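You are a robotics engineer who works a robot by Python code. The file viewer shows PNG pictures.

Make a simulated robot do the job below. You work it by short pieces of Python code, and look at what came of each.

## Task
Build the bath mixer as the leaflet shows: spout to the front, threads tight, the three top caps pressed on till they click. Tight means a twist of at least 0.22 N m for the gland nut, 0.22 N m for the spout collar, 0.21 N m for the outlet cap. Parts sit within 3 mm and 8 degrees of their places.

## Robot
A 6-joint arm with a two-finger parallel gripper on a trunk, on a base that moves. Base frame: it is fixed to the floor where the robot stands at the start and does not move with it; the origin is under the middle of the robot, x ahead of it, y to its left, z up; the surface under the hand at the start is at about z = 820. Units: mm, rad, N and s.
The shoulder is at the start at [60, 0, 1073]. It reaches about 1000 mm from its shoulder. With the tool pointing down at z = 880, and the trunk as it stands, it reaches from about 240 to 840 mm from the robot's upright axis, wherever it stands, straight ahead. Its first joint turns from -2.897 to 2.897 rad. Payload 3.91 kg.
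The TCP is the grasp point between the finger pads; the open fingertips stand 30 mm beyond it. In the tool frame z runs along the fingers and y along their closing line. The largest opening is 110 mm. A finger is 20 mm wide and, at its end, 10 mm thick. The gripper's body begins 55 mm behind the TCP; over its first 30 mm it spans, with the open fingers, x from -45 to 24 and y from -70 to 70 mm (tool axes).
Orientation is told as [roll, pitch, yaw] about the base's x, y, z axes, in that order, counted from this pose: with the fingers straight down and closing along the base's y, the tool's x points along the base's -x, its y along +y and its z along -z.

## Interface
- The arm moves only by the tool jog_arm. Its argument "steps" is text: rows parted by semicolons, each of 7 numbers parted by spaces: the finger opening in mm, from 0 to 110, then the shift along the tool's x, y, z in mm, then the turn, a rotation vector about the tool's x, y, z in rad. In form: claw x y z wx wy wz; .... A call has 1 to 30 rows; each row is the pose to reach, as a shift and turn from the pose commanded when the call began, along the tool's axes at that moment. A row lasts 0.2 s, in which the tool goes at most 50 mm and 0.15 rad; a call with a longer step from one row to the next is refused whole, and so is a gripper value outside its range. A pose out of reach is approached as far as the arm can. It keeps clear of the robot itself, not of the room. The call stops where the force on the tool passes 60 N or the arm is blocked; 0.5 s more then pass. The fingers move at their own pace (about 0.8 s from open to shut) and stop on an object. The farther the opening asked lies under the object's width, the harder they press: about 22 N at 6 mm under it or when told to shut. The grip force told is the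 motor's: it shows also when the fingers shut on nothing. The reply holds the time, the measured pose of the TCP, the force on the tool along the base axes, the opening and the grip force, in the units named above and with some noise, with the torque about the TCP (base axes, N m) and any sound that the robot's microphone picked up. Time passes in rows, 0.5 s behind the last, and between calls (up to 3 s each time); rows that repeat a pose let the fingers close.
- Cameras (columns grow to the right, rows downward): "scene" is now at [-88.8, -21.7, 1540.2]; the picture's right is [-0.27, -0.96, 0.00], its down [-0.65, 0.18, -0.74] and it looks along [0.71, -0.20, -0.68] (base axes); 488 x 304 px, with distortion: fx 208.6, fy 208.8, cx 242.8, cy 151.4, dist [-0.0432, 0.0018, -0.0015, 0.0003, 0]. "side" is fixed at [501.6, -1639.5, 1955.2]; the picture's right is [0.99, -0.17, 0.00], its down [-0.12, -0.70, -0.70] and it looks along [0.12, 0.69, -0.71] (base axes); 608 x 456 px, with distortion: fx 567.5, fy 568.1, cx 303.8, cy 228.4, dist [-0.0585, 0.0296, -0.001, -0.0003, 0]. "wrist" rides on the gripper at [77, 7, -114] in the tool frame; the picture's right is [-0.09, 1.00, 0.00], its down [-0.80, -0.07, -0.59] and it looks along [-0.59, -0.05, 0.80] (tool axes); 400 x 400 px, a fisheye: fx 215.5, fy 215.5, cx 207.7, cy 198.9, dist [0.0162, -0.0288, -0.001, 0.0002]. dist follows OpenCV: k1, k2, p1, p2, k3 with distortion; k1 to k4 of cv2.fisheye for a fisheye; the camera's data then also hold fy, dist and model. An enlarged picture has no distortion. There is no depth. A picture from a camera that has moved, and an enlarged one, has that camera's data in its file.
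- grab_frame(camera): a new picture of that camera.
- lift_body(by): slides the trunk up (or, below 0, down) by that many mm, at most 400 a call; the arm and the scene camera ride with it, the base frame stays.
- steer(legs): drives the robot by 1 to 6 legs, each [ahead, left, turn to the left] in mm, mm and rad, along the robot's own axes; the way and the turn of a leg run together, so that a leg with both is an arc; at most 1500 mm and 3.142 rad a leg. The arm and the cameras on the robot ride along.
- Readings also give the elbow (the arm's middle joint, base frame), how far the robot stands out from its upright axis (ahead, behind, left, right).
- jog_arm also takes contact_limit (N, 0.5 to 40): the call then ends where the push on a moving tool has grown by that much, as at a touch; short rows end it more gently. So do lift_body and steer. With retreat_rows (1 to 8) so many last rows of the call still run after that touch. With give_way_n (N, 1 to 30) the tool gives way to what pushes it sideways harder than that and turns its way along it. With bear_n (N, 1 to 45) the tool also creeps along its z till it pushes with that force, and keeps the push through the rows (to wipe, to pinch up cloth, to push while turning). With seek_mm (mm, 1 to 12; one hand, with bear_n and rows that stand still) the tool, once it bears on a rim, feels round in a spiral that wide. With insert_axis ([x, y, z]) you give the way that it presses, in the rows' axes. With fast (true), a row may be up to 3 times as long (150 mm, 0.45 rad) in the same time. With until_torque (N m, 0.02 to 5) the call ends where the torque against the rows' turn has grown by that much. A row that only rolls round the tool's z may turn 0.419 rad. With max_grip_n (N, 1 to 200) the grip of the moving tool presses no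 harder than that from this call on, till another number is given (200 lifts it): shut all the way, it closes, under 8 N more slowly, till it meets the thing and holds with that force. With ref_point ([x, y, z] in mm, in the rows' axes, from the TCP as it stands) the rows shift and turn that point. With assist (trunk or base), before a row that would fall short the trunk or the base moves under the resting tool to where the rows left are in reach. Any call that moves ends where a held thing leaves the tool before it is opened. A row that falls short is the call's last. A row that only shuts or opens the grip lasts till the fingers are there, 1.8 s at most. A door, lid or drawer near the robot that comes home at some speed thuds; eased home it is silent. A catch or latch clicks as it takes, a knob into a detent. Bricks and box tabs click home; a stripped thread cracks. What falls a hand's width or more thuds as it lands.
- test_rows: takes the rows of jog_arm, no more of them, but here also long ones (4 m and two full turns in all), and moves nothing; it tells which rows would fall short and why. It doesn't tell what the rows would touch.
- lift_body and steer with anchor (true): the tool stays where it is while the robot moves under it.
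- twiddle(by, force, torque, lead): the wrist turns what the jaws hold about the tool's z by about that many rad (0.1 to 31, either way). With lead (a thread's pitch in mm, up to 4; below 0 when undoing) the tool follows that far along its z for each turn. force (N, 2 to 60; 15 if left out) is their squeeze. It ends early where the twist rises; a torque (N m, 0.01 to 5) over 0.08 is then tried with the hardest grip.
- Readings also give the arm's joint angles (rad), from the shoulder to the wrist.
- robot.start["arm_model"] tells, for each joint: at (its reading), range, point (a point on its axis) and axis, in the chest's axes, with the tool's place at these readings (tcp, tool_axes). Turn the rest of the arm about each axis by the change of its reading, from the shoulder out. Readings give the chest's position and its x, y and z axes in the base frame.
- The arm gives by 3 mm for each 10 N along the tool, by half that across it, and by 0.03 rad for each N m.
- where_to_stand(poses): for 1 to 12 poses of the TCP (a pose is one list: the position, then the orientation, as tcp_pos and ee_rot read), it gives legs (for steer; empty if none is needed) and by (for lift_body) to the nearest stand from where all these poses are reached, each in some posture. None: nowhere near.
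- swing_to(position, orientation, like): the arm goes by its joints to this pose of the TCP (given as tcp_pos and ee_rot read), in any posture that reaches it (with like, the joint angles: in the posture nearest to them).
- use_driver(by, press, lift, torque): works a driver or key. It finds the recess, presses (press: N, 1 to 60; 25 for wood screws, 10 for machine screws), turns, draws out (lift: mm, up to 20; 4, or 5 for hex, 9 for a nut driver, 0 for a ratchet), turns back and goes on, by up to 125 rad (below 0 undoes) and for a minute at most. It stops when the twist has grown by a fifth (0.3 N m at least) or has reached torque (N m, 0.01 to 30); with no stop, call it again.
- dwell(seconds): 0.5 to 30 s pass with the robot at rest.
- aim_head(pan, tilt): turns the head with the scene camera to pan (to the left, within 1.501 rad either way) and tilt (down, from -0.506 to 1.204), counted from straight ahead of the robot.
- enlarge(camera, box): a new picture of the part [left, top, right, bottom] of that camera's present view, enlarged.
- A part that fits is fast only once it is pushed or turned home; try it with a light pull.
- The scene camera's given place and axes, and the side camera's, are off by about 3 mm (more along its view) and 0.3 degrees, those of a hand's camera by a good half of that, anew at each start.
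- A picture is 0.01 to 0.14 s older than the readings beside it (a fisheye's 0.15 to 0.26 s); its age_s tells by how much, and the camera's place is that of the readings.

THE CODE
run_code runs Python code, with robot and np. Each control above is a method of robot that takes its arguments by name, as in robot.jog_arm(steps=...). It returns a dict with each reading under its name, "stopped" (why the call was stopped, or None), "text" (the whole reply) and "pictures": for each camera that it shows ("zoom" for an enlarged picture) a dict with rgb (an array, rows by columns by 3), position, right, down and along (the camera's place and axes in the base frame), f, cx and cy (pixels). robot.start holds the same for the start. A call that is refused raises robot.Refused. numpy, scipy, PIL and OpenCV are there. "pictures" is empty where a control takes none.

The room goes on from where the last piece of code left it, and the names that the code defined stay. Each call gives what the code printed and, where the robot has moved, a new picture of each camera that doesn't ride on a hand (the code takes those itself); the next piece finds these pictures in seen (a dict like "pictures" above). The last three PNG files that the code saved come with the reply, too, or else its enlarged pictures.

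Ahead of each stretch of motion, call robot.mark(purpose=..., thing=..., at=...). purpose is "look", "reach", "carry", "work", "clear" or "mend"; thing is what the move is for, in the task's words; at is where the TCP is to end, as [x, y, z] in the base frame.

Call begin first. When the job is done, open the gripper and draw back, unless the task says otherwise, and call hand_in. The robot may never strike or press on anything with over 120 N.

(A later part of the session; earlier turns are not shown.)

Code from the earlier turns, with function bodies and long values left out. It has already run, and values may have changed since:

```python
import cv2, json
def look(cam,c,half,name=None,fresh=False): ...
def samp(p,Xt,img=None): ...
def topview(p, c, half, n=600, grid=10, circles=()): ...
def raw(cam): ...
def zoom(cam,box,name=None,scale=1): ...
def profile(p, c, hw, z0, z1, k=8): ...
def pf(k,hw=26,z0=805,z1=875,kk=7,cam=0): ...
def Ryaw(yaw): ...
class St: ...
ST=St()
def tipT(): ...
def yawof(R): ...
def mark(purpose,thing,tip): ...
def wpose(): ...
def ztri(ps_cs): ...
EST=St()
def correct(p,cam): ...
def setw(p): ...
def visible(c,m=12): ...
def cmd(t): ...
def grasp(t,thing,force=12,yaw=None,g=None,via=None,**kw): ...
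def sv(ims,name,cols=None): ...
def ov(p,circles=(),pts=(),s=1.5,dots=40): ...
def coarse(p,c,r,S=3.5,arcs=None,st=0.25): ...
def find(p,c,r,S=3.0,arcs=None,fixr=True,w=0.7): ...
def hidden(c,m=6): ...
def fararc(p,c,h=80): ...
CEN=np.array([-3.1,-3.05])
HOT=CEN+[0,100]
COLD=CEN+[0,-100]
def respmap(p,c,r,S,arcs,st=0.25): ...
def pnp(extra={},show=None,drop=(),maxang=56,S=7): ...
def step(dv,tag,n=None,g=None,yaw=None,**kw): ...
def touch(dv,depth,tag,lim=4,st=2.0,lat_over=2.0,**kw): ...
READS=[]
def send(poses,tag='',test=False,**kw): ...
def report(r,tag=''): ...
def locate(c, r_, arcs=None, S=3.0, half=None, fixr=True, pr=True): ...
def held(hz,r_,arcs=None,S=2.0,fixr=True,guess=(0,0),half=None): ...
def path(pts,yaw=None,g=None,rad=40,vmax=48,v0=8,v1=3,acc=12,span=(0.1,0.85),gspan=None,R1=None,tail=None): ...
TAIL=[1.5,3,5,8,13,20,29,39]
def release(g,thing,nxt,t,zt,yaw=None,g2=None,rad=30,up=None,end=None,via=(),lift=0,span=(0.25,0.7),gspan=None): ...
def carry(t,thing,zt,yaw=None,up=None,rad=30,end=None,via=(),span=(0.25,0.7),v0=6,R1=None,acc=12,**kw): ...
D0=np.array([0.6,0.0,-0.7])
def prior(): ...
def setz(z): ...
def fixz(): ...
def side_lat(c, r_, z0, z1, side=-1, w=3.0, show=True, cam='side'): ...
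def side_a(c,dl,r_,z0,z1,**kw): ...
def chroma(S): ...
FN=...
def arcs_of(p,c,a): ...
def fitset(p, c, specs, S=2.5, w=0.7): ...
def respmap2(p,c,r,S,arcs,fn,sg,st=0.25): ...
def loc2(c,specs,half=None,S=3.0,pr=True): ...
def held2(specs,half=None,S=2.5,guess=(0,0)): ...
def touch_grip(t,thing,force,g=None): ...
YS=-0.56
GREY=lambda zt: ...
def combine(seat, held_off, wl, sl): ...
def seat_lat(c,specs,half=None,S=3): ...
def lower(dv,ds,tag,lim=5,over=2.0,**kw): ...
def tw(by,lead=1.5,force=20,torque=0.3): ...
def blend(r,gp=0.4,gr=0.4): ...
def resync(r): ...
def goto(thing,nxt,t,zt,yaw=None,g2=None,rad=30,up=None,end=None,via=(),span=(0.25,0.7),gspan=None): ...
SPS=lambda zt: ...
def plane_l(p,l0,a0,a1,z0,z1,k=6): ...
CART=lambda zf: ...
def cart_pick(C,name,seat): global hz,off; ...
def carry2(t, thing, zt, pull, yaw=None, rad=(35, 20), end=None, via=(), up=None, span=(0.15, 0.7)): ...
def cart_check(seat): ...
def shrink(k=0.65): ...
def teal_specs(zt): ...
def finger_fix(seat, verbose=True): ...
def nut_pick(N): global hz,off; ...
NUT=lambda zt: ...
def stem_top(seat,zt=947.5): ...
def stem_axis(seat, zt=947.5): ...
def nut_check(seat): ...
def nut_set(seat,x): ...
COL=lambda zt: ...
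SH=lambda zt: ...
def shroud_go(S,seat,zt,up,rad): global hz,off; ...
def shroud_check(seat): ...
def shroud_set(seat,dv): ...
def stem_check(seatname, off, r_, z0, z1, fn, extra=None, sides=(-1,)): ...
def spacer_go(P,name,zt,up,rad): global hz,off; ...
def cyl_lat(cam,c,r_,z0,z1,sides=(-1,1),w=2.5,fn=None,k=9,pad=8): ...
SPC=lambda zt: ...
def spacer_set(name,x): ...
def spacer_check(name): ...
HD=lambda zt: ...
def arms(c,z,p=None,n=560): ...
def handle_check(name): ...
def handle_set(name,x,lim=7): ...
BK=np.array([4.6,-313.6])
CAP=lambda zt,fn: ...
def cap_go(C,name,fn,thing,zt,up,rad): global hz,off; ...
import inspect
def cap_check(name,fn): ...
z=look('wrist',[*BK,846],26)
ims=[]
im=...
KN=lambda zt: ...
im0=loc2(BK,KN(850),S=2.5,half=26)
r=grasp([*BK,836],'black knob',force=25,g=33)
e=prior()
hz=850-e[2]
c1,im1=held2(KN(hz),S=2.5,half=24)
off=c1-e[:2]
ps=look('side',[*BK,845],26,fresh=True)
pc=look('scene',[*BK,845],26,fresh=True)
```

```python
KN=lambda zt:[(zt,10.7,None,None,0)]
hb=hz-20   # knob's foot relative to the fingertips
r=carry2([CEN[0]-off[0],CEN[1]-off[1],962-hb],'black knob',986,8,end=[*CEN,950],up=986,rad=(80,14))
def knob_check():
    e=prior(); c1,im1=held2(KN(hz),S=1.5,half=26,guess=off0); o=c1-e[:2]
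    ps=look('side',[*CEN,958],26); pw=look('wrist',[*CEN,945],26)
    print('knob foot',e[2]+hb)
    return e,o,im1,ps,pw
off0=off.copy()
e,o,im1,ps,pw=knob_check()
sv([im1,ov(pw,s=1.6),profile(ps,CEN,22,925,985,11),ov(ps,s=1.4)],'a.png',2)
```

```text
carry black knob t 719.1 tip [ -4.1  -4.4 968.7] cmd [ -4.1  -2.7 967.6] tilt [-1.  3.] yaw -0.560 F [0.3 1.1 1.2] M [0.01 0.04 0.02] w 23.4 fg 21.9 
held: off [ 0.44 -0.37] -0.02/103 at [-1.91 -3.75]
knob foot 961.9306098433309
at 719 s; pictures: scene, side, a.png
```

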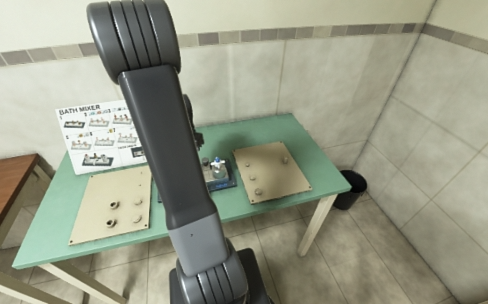

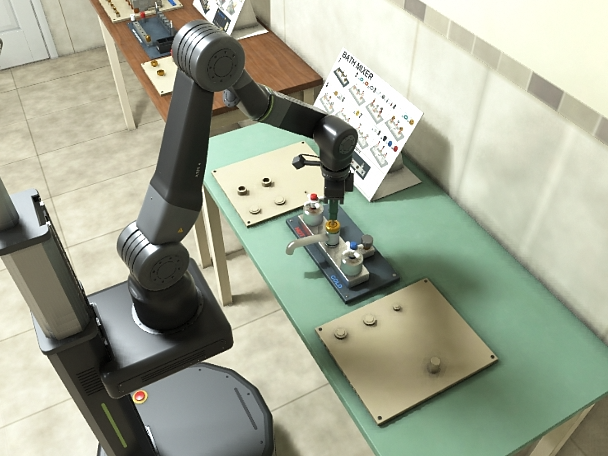

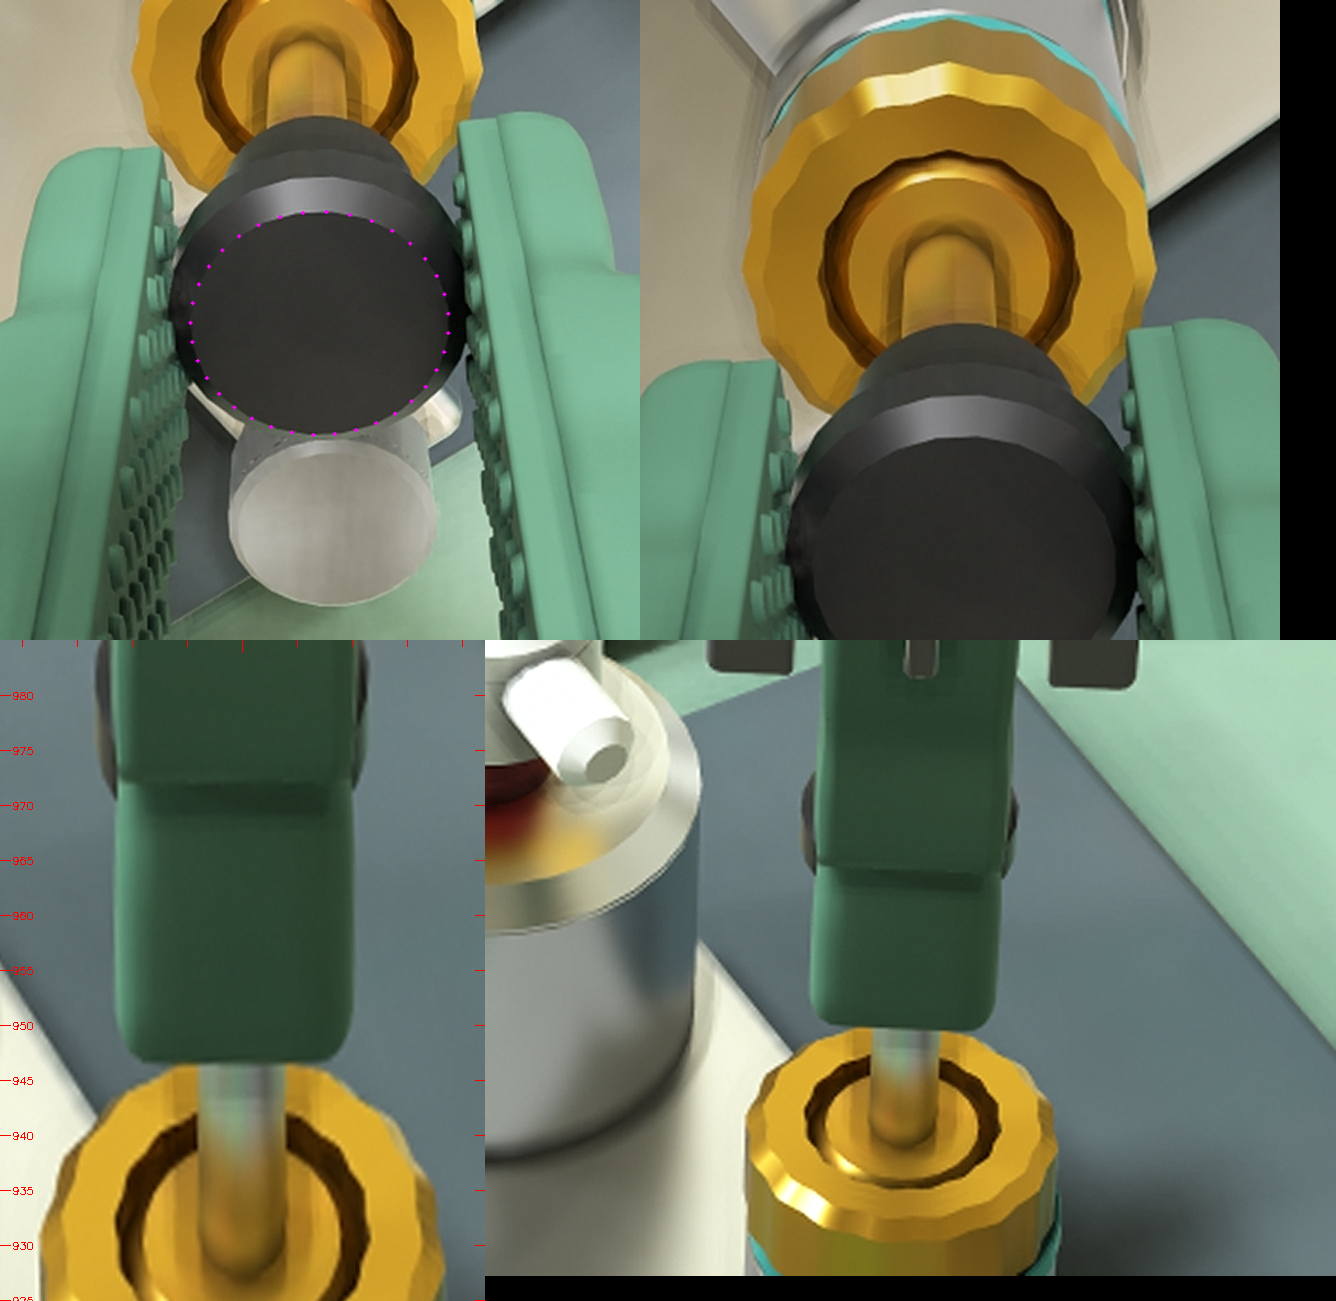

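```python
def knob_x():
    e=prior(); c1,im1=held2(KN(hz),S=1.5,half=26,guess=off0); o=c1-e[:2]
    wl=cyl_lat('wrist',CEN,4.0,934,940,w=2.5,k=14)
    raw('side')
    sp=cyl_lat('side',CEN,4.0,936,943,w=2,k=14)
    sk=cyl_lat('side',CEN,12.4,e[2]+hz-7,e[2]+hz-3,w=2.5,k=11)
    x=combine(CEN,o,wl,(sk[0]-sp[0],sk[1])); print('knob foot',e[2]+hb)
    sv([im1,wl[2],sp[2],sk[2]],'a.png',2); return x
x=knob_x()
```

```text
held: off [ 0.44 -0.37] -0.02/105 at [-1.91 -3.75]
  wrist outline offsets [0.9 0.8] along [-0.6 -0.8]
  side outline offsets [-0.05  0.  ] along [ 0.85 -0.53]
  side outline offsets [-0.55 -1.15] along [ 0.85 -0.53]
part - seat [-0.13  1.34]  (by the readings [ 1.19 -0.7 ] )
knob foot 961.9306098433309
at 719 s; pictures: a.png
```

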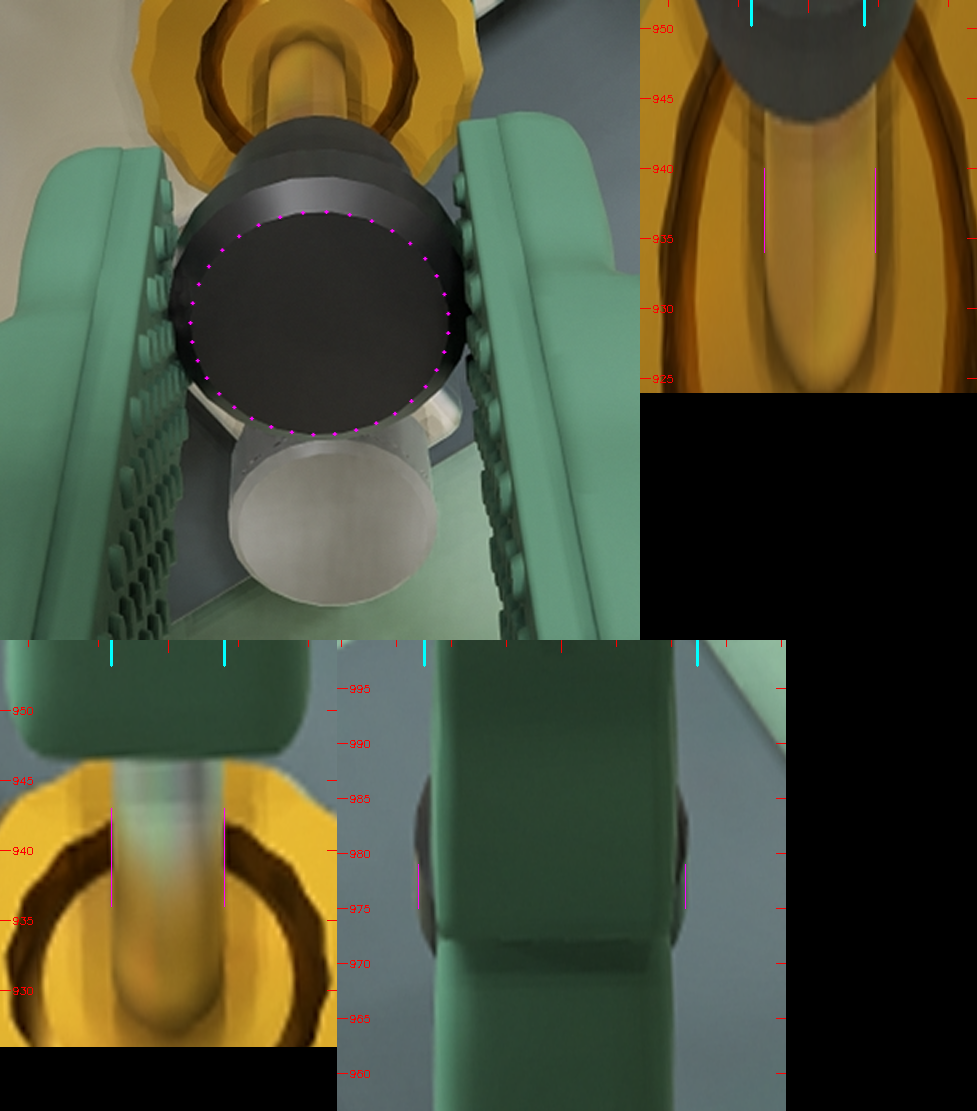

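```python
mark('carry','black knob',[*(tipT()[:2]-x),950])
r=lower(-x*0.85,[2,4],'align knob',lim=5,over=2)
x=knob_x()
```

```text
align knob t 719.9 tip [ -4.   -2.5 965.4] cmd [ -3.3  -4.4 963.6] tilt [1. 1.] yaw -0.559 F [-1.1 -0.7 -0.6] M [ 0.02  0.03 -0.04] w 23.4 fg 21.8 
held: off [ 0.43 -0.38] -0.02/107 at [-1.57 -2.75]
  wrist outline offsets [-1.2  -1.15] along [-0.6 -0.8]
  side outline offsets [-0.05  0.  ] along [ 0.85 -0.53]
  side outline offsets [ 0.15 -0.35] along [ 0.85 -0.53]
part - seat [-0.07  0.04]  (by the readings [1.53 0.3 ] )
knob foot 958.9946738670857
at 720 s; pictures: scene, side, a.png
```

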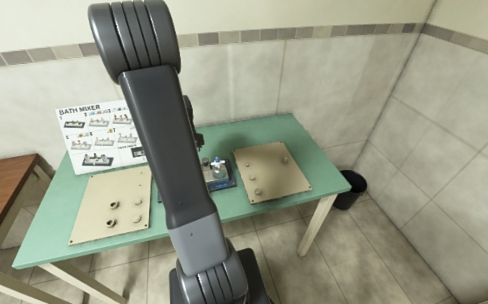

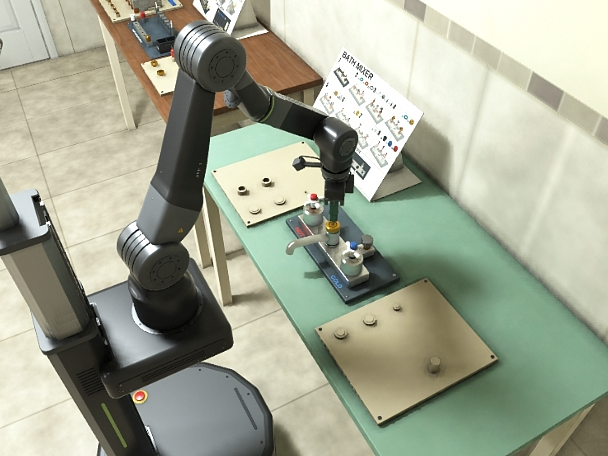

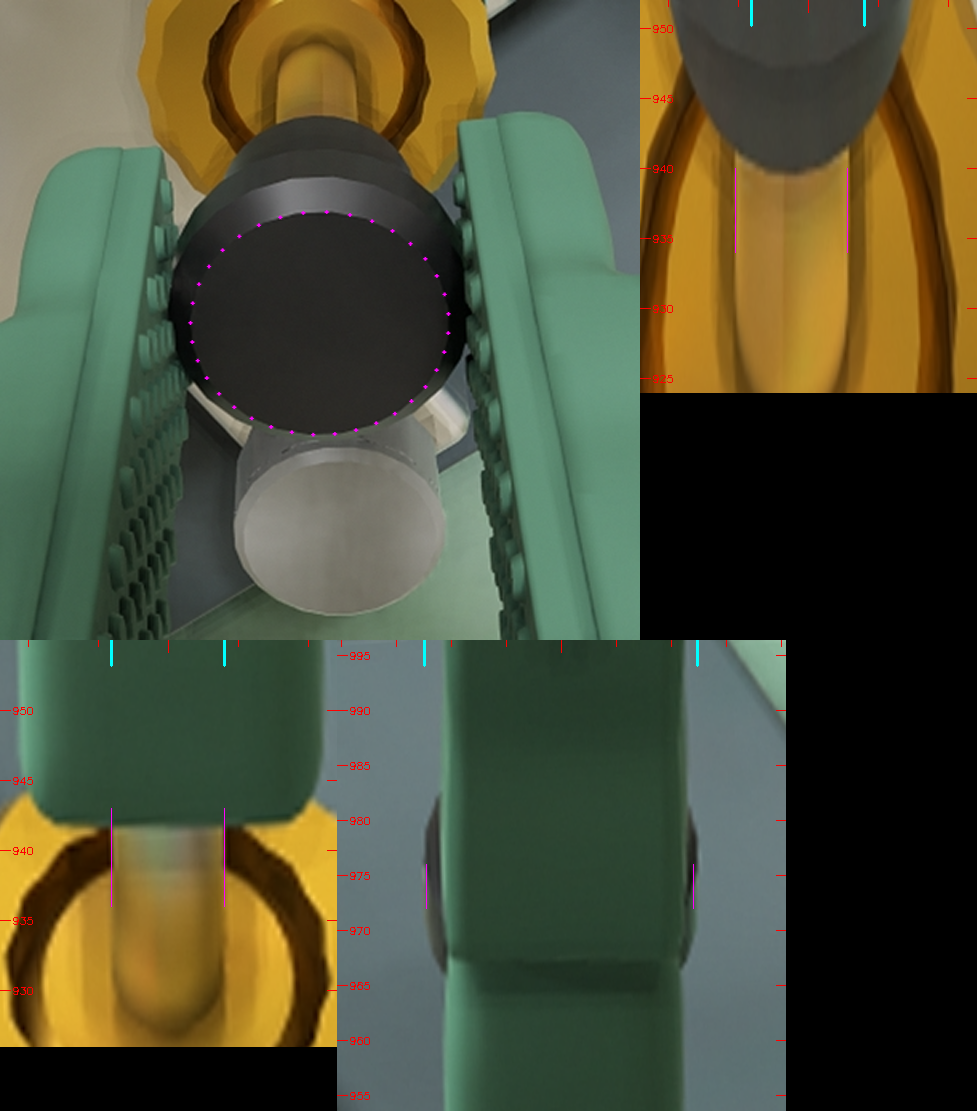

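```python
mark('work','black knob',[*tipT()[:2],950])
r=lower([0,0],[2,4,6,8,10,12,14,16,18,20,22],'press black knob',lim=10)
e=prior(); print(e,'foot',e[2]+hb)
ps=look('side',[*CEN,950],26,fresh=True); pw=look('wrist',[*CEN,950],26)
sv([profile(ps,CEN,22,915,975,11),ov(pw,s=1.6)],'a.png',2)
```

```text
press black knob t 722.5 tip [ -4.4  -4.8 949.9] cmd [ -3.3  -4.4 946.6] tilt [1. 3.] yaw -0.559 F [ 0.1 -0.6 -2.1] M [-0.03  0.02 -0.02] w 23.4 fg 21.6 | STOP: stopped in row 10: the force on the tool changed by as much as was ask
   > heard: snap
[ -2.431  -3.988 948.568] foot 943.6978800366123
at 722 s; pictures: scene, side, a.png
```

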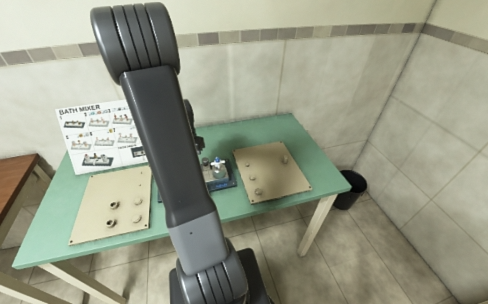

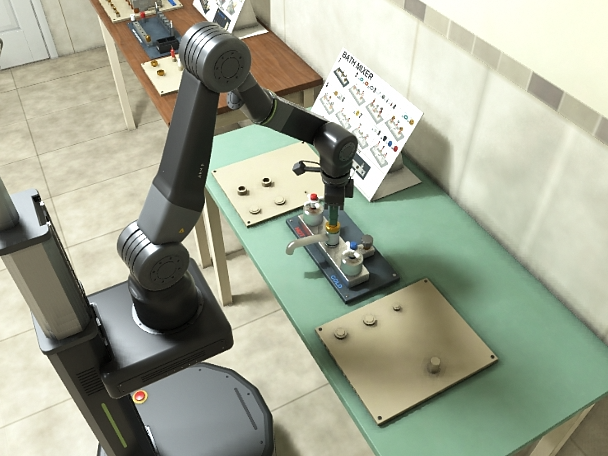

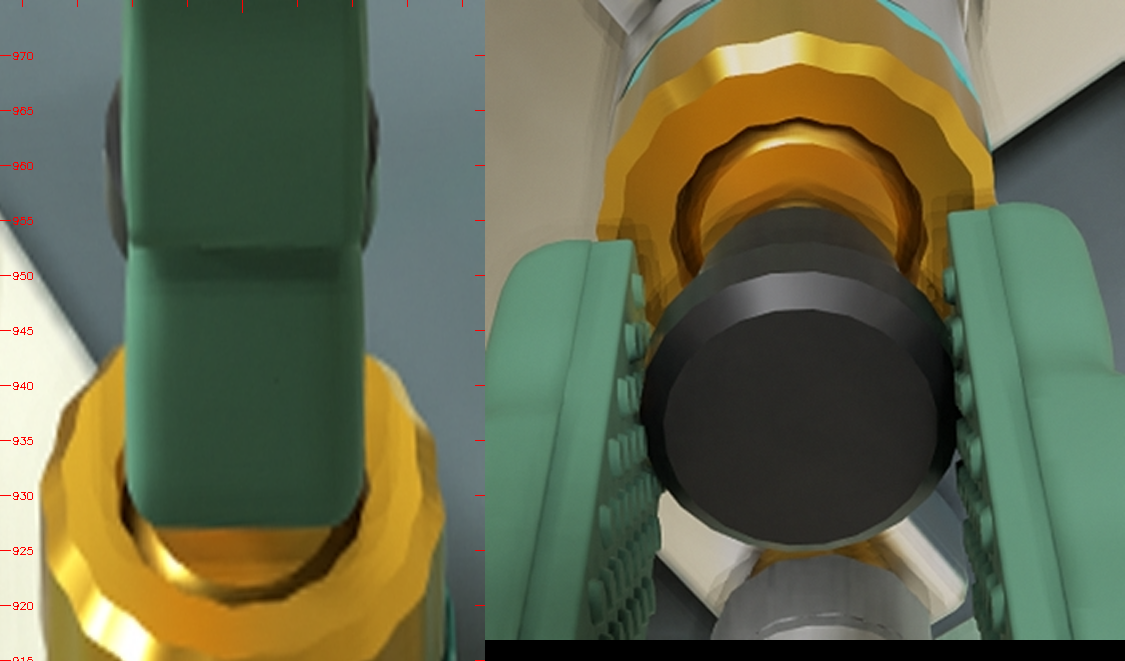

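```python
fixz(); p0=tipT(); mark('work','black knob',p0+[0,0,0.6])
r=send([(p0+[0,0,d],ST.R,ST.g) for d in (0.6,0.6,0.6)],'light pull')
e=prior(); print(e)
```

```text
light pull t 723.1 tip [ -4.4  -4.8 949.9] cmd [ -3.3  -4.4 949.5] tilt [-0.  1.] yaw -0.559 F [-0.2 -1.6 -0.6] M [-0.03  0.02 -0.01] w 23.4 fg 21.6 
   > mean force: [0.15, -1.25, -1.49]
[ -2.401  -4.008 948.576]
at 723 s; pictures: scene, side
```

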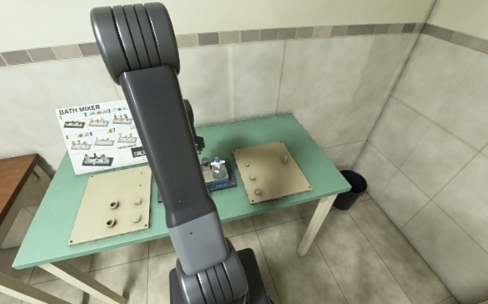

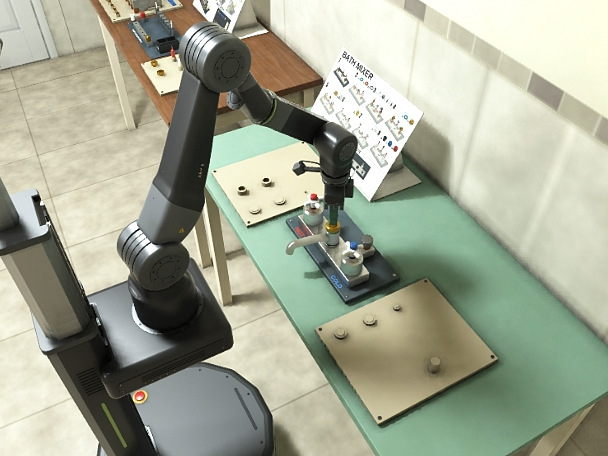

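```python
p0=tipT(); mark('work','black knob',p0+[0,0,0.6])
r=send([(p0+[0,0,d],ST.R,ST.g) for d in (0.6,0.6,0.6)],'light pull')
e=prior(); print(e)
```

```text
light pull t 723.8 tip [ -4.4  -4.8 949.9] cmd [ -3.3  -4.4 950.1] tilt [-0.  1.] yaw -0.559 F [-1.6 -1.9 -3.9] M [-0.05  0.02 -0.01] w 23.4 fg 22.3 
   > mean force: [0.02, -2.28, -3.68]
[ -2.387  -3.995 948.571]
at 724 s; pictures: scene, side
```

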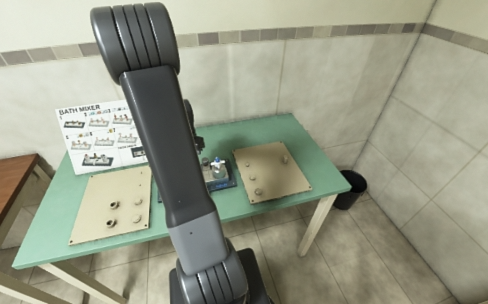

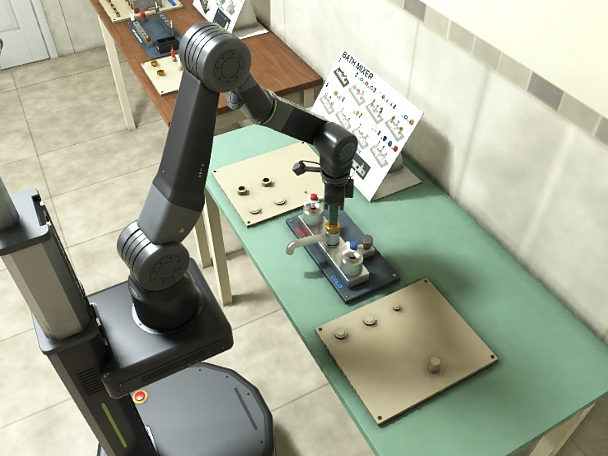

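```python
p0=tipT()+[0,0,-1.0]; tgt=np.array([-70,-10,1075.]); mark('clear','black knob',tgt)
r=send([(p0,ST.R,36)],'open',max_grip_n=200)
r=send(path([[p0[0],p0[1],1030],tgt],yaw=-0.1,g=60,rad=45,span=(0.35,0.9),tail=TAIL),'draw back')
e=prior()
ps=look('side',[0,-5,900],150,fresh=True); pw=look('wrist',[0,-5,900],150)
a=look('side',[*HOT,920],55); b=look('side',[*CEN,920],55); c=look('side',[*COLD,920],55)
sv([ov(ps,s=1.5),ov(pw,s=1.5)],'a.png',2)
sv([ov(a,s=1.1),ov(b,s=1.1),ov(c,s=1.1)],'b.png',3)
z=robot.enlarge(camera='side',box=[300,40,440,210])['pictures']['zoom']
from PIL import Image
Image.fromarray(np.asarray(z['rgb']).astype(np.uint8)).resize((int(z['rgb'].shape[1]*2.2),int(z['rgb'].shape[0]*2.2)),Image.BICUBIC).save('c.png')
```

```text
open t 725.5 tip [ -4.9  -3.5 951.3] cmd [ -3.3  -4.4 949.1] tilt [1. 3.] yaw -0.559 F [0.2 0.6 0.4] M [-0.01  0.03  0.  ] w 35.7 fg 0.0 
draw back t 728.7 tip [ -71.3  -10.3 1076.7] cmd [ -70.  -10. 1075.] tilt [ 2. -5.] yaw -0.103 F [0.4 0.5 0.2] M [ 0.03 -0.02 -0.01] w 59.5 fg 0.0
at 729 s; pictures: scene, side, a.png, b.png, c.png
```

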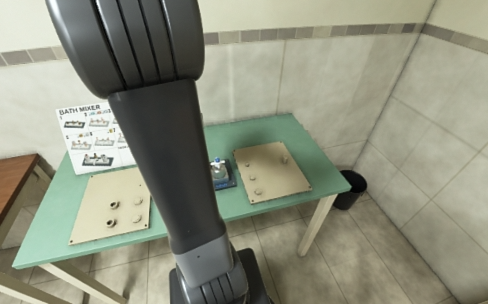

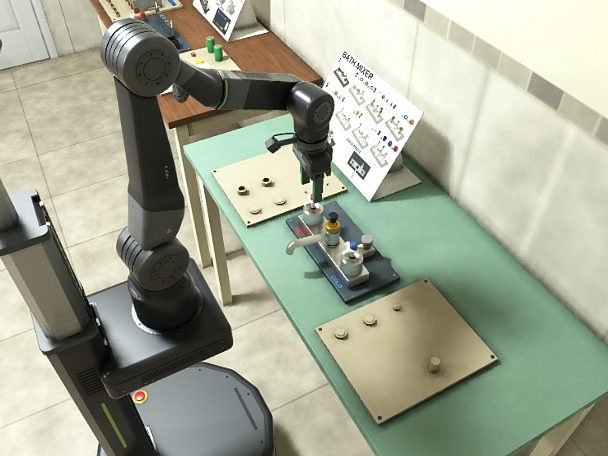

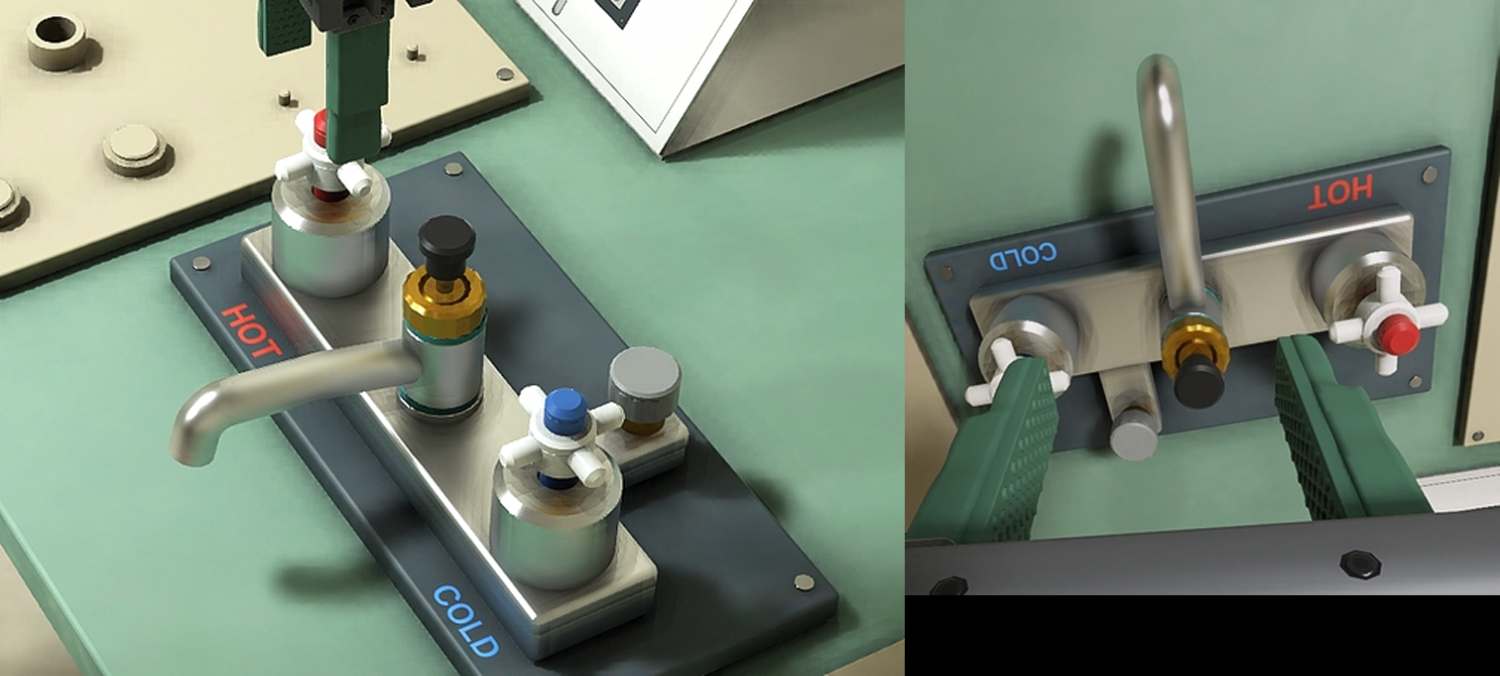

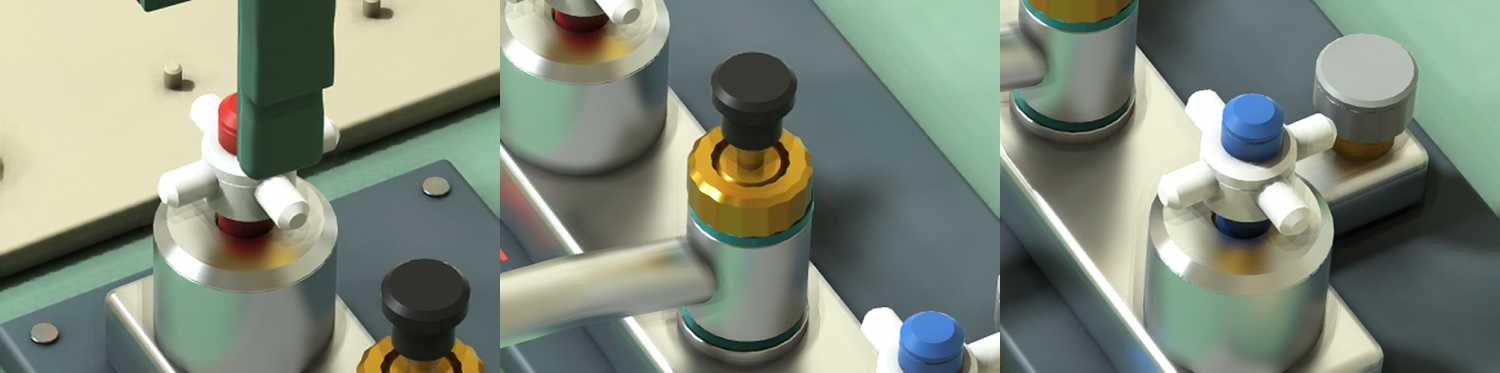

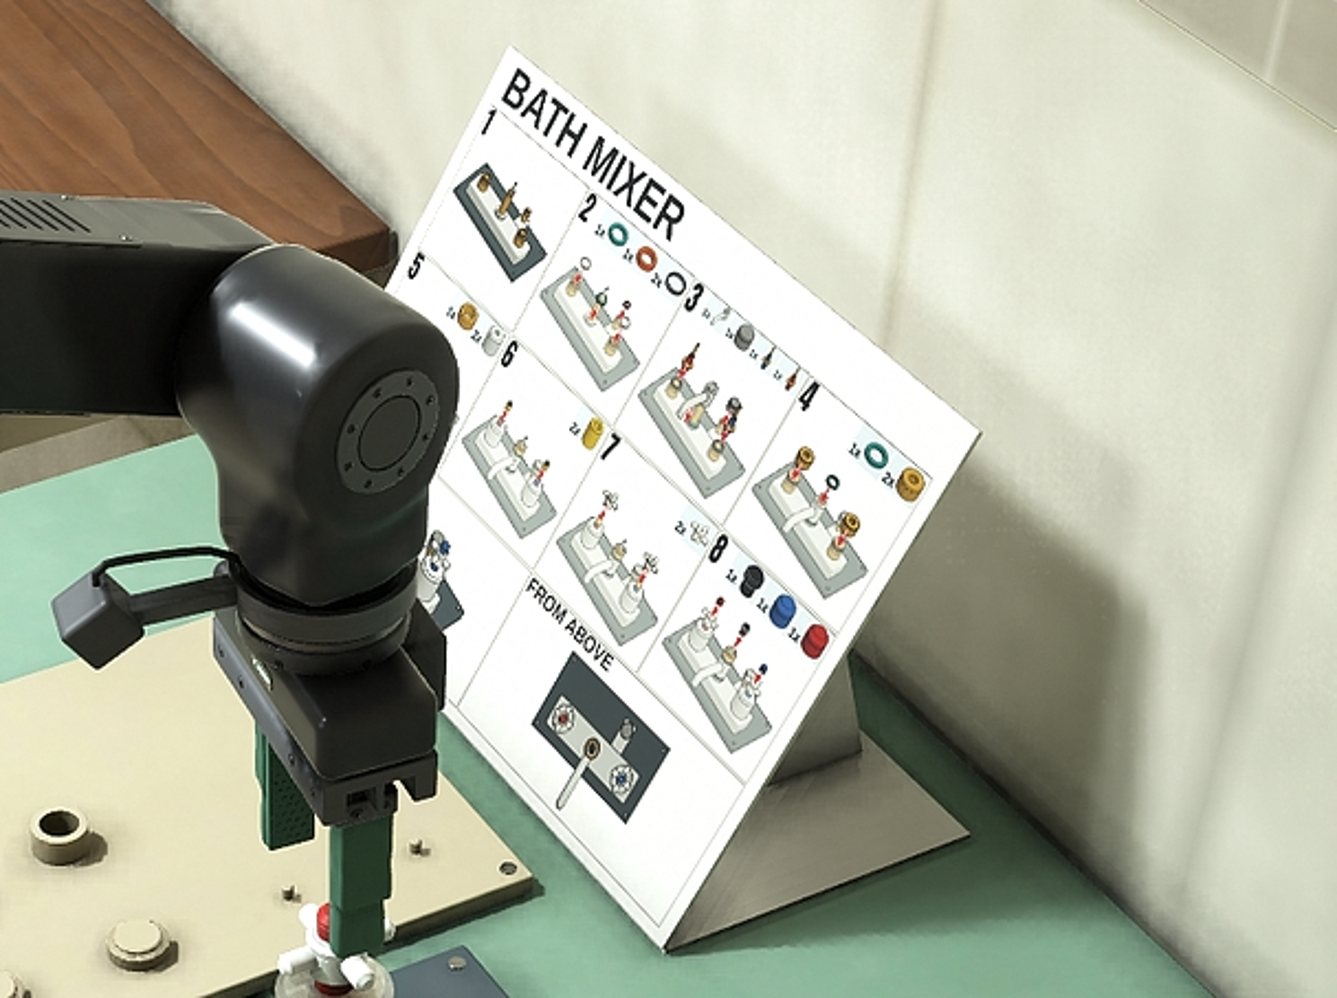

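```python
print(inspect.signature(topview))
pw=look('wrist',[-50,-5,890],140)
s=np.arange(-190,110,0.4); l=np.arange(150,-150,-0.4); A,L=np.meshgrid(s,l,indexing='ij')
ims=[]
for zz in (905,):
    im=samp(pw,np.stack([A,L,0*A+zz],-1)).clip(0,255).astype(np.uint8)[::-1].copy()
    for deg,col in ((0,(255,0,255)),(8,(255,0,0)),(-8,(255,0,0))):
        q=np.array([CEN,CEN+160*np.array([-np.cos(np.radians(deg)),np.sin(np.radians(deg))])])
        uv=[(int((150-y)/0.4),int((110-x_)/0.4)) for x_,y in q]; cv2.line(im,uv[0],uv[1],col,1)
    ims.append(im)
t1=look('side',[-20,-340,830],170); t2=look('side',[-20,330,830],190)
sv(ims,'a.png',1); sv([ov(t1,s=1),ov(t2,s=1)],'b.png',2)
print([ (t,[ln for ln in r['text'].split('\n') if 'heard' in ln]) for t,r in READS if 'heard' in r['text']])
```

```text
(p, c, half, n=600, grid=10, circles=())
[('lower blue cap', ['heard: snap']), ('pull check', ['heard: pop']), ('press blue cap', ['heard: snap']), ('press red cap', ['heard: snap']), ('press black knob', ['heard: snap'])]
at 729 s; pictures: a.png, b.png
```

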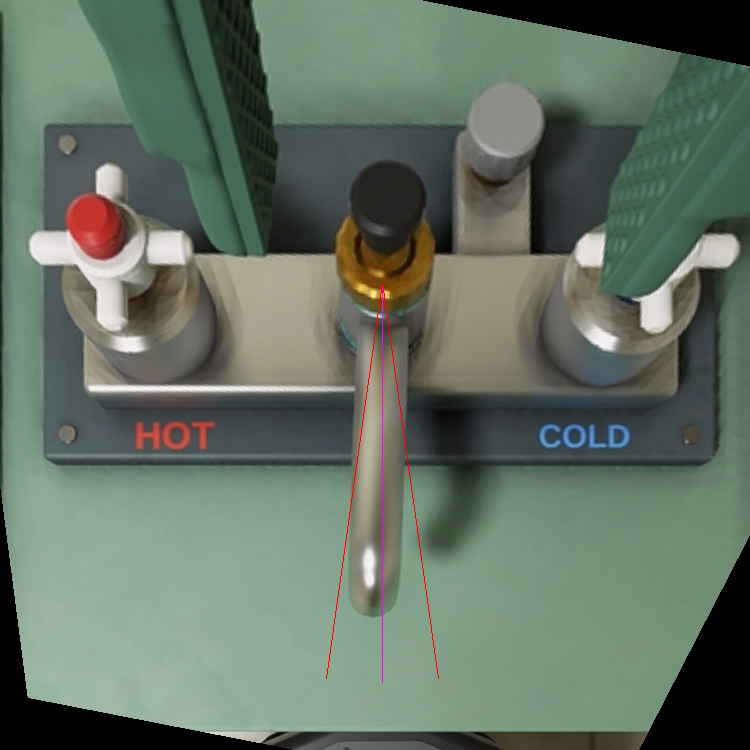

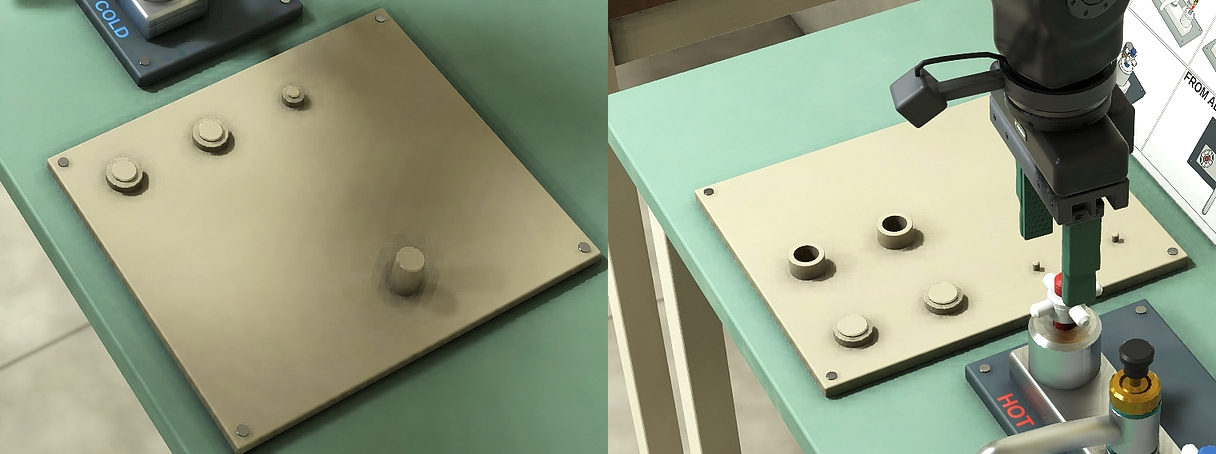

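Request:
hand_in()

```text
Handed in.
```

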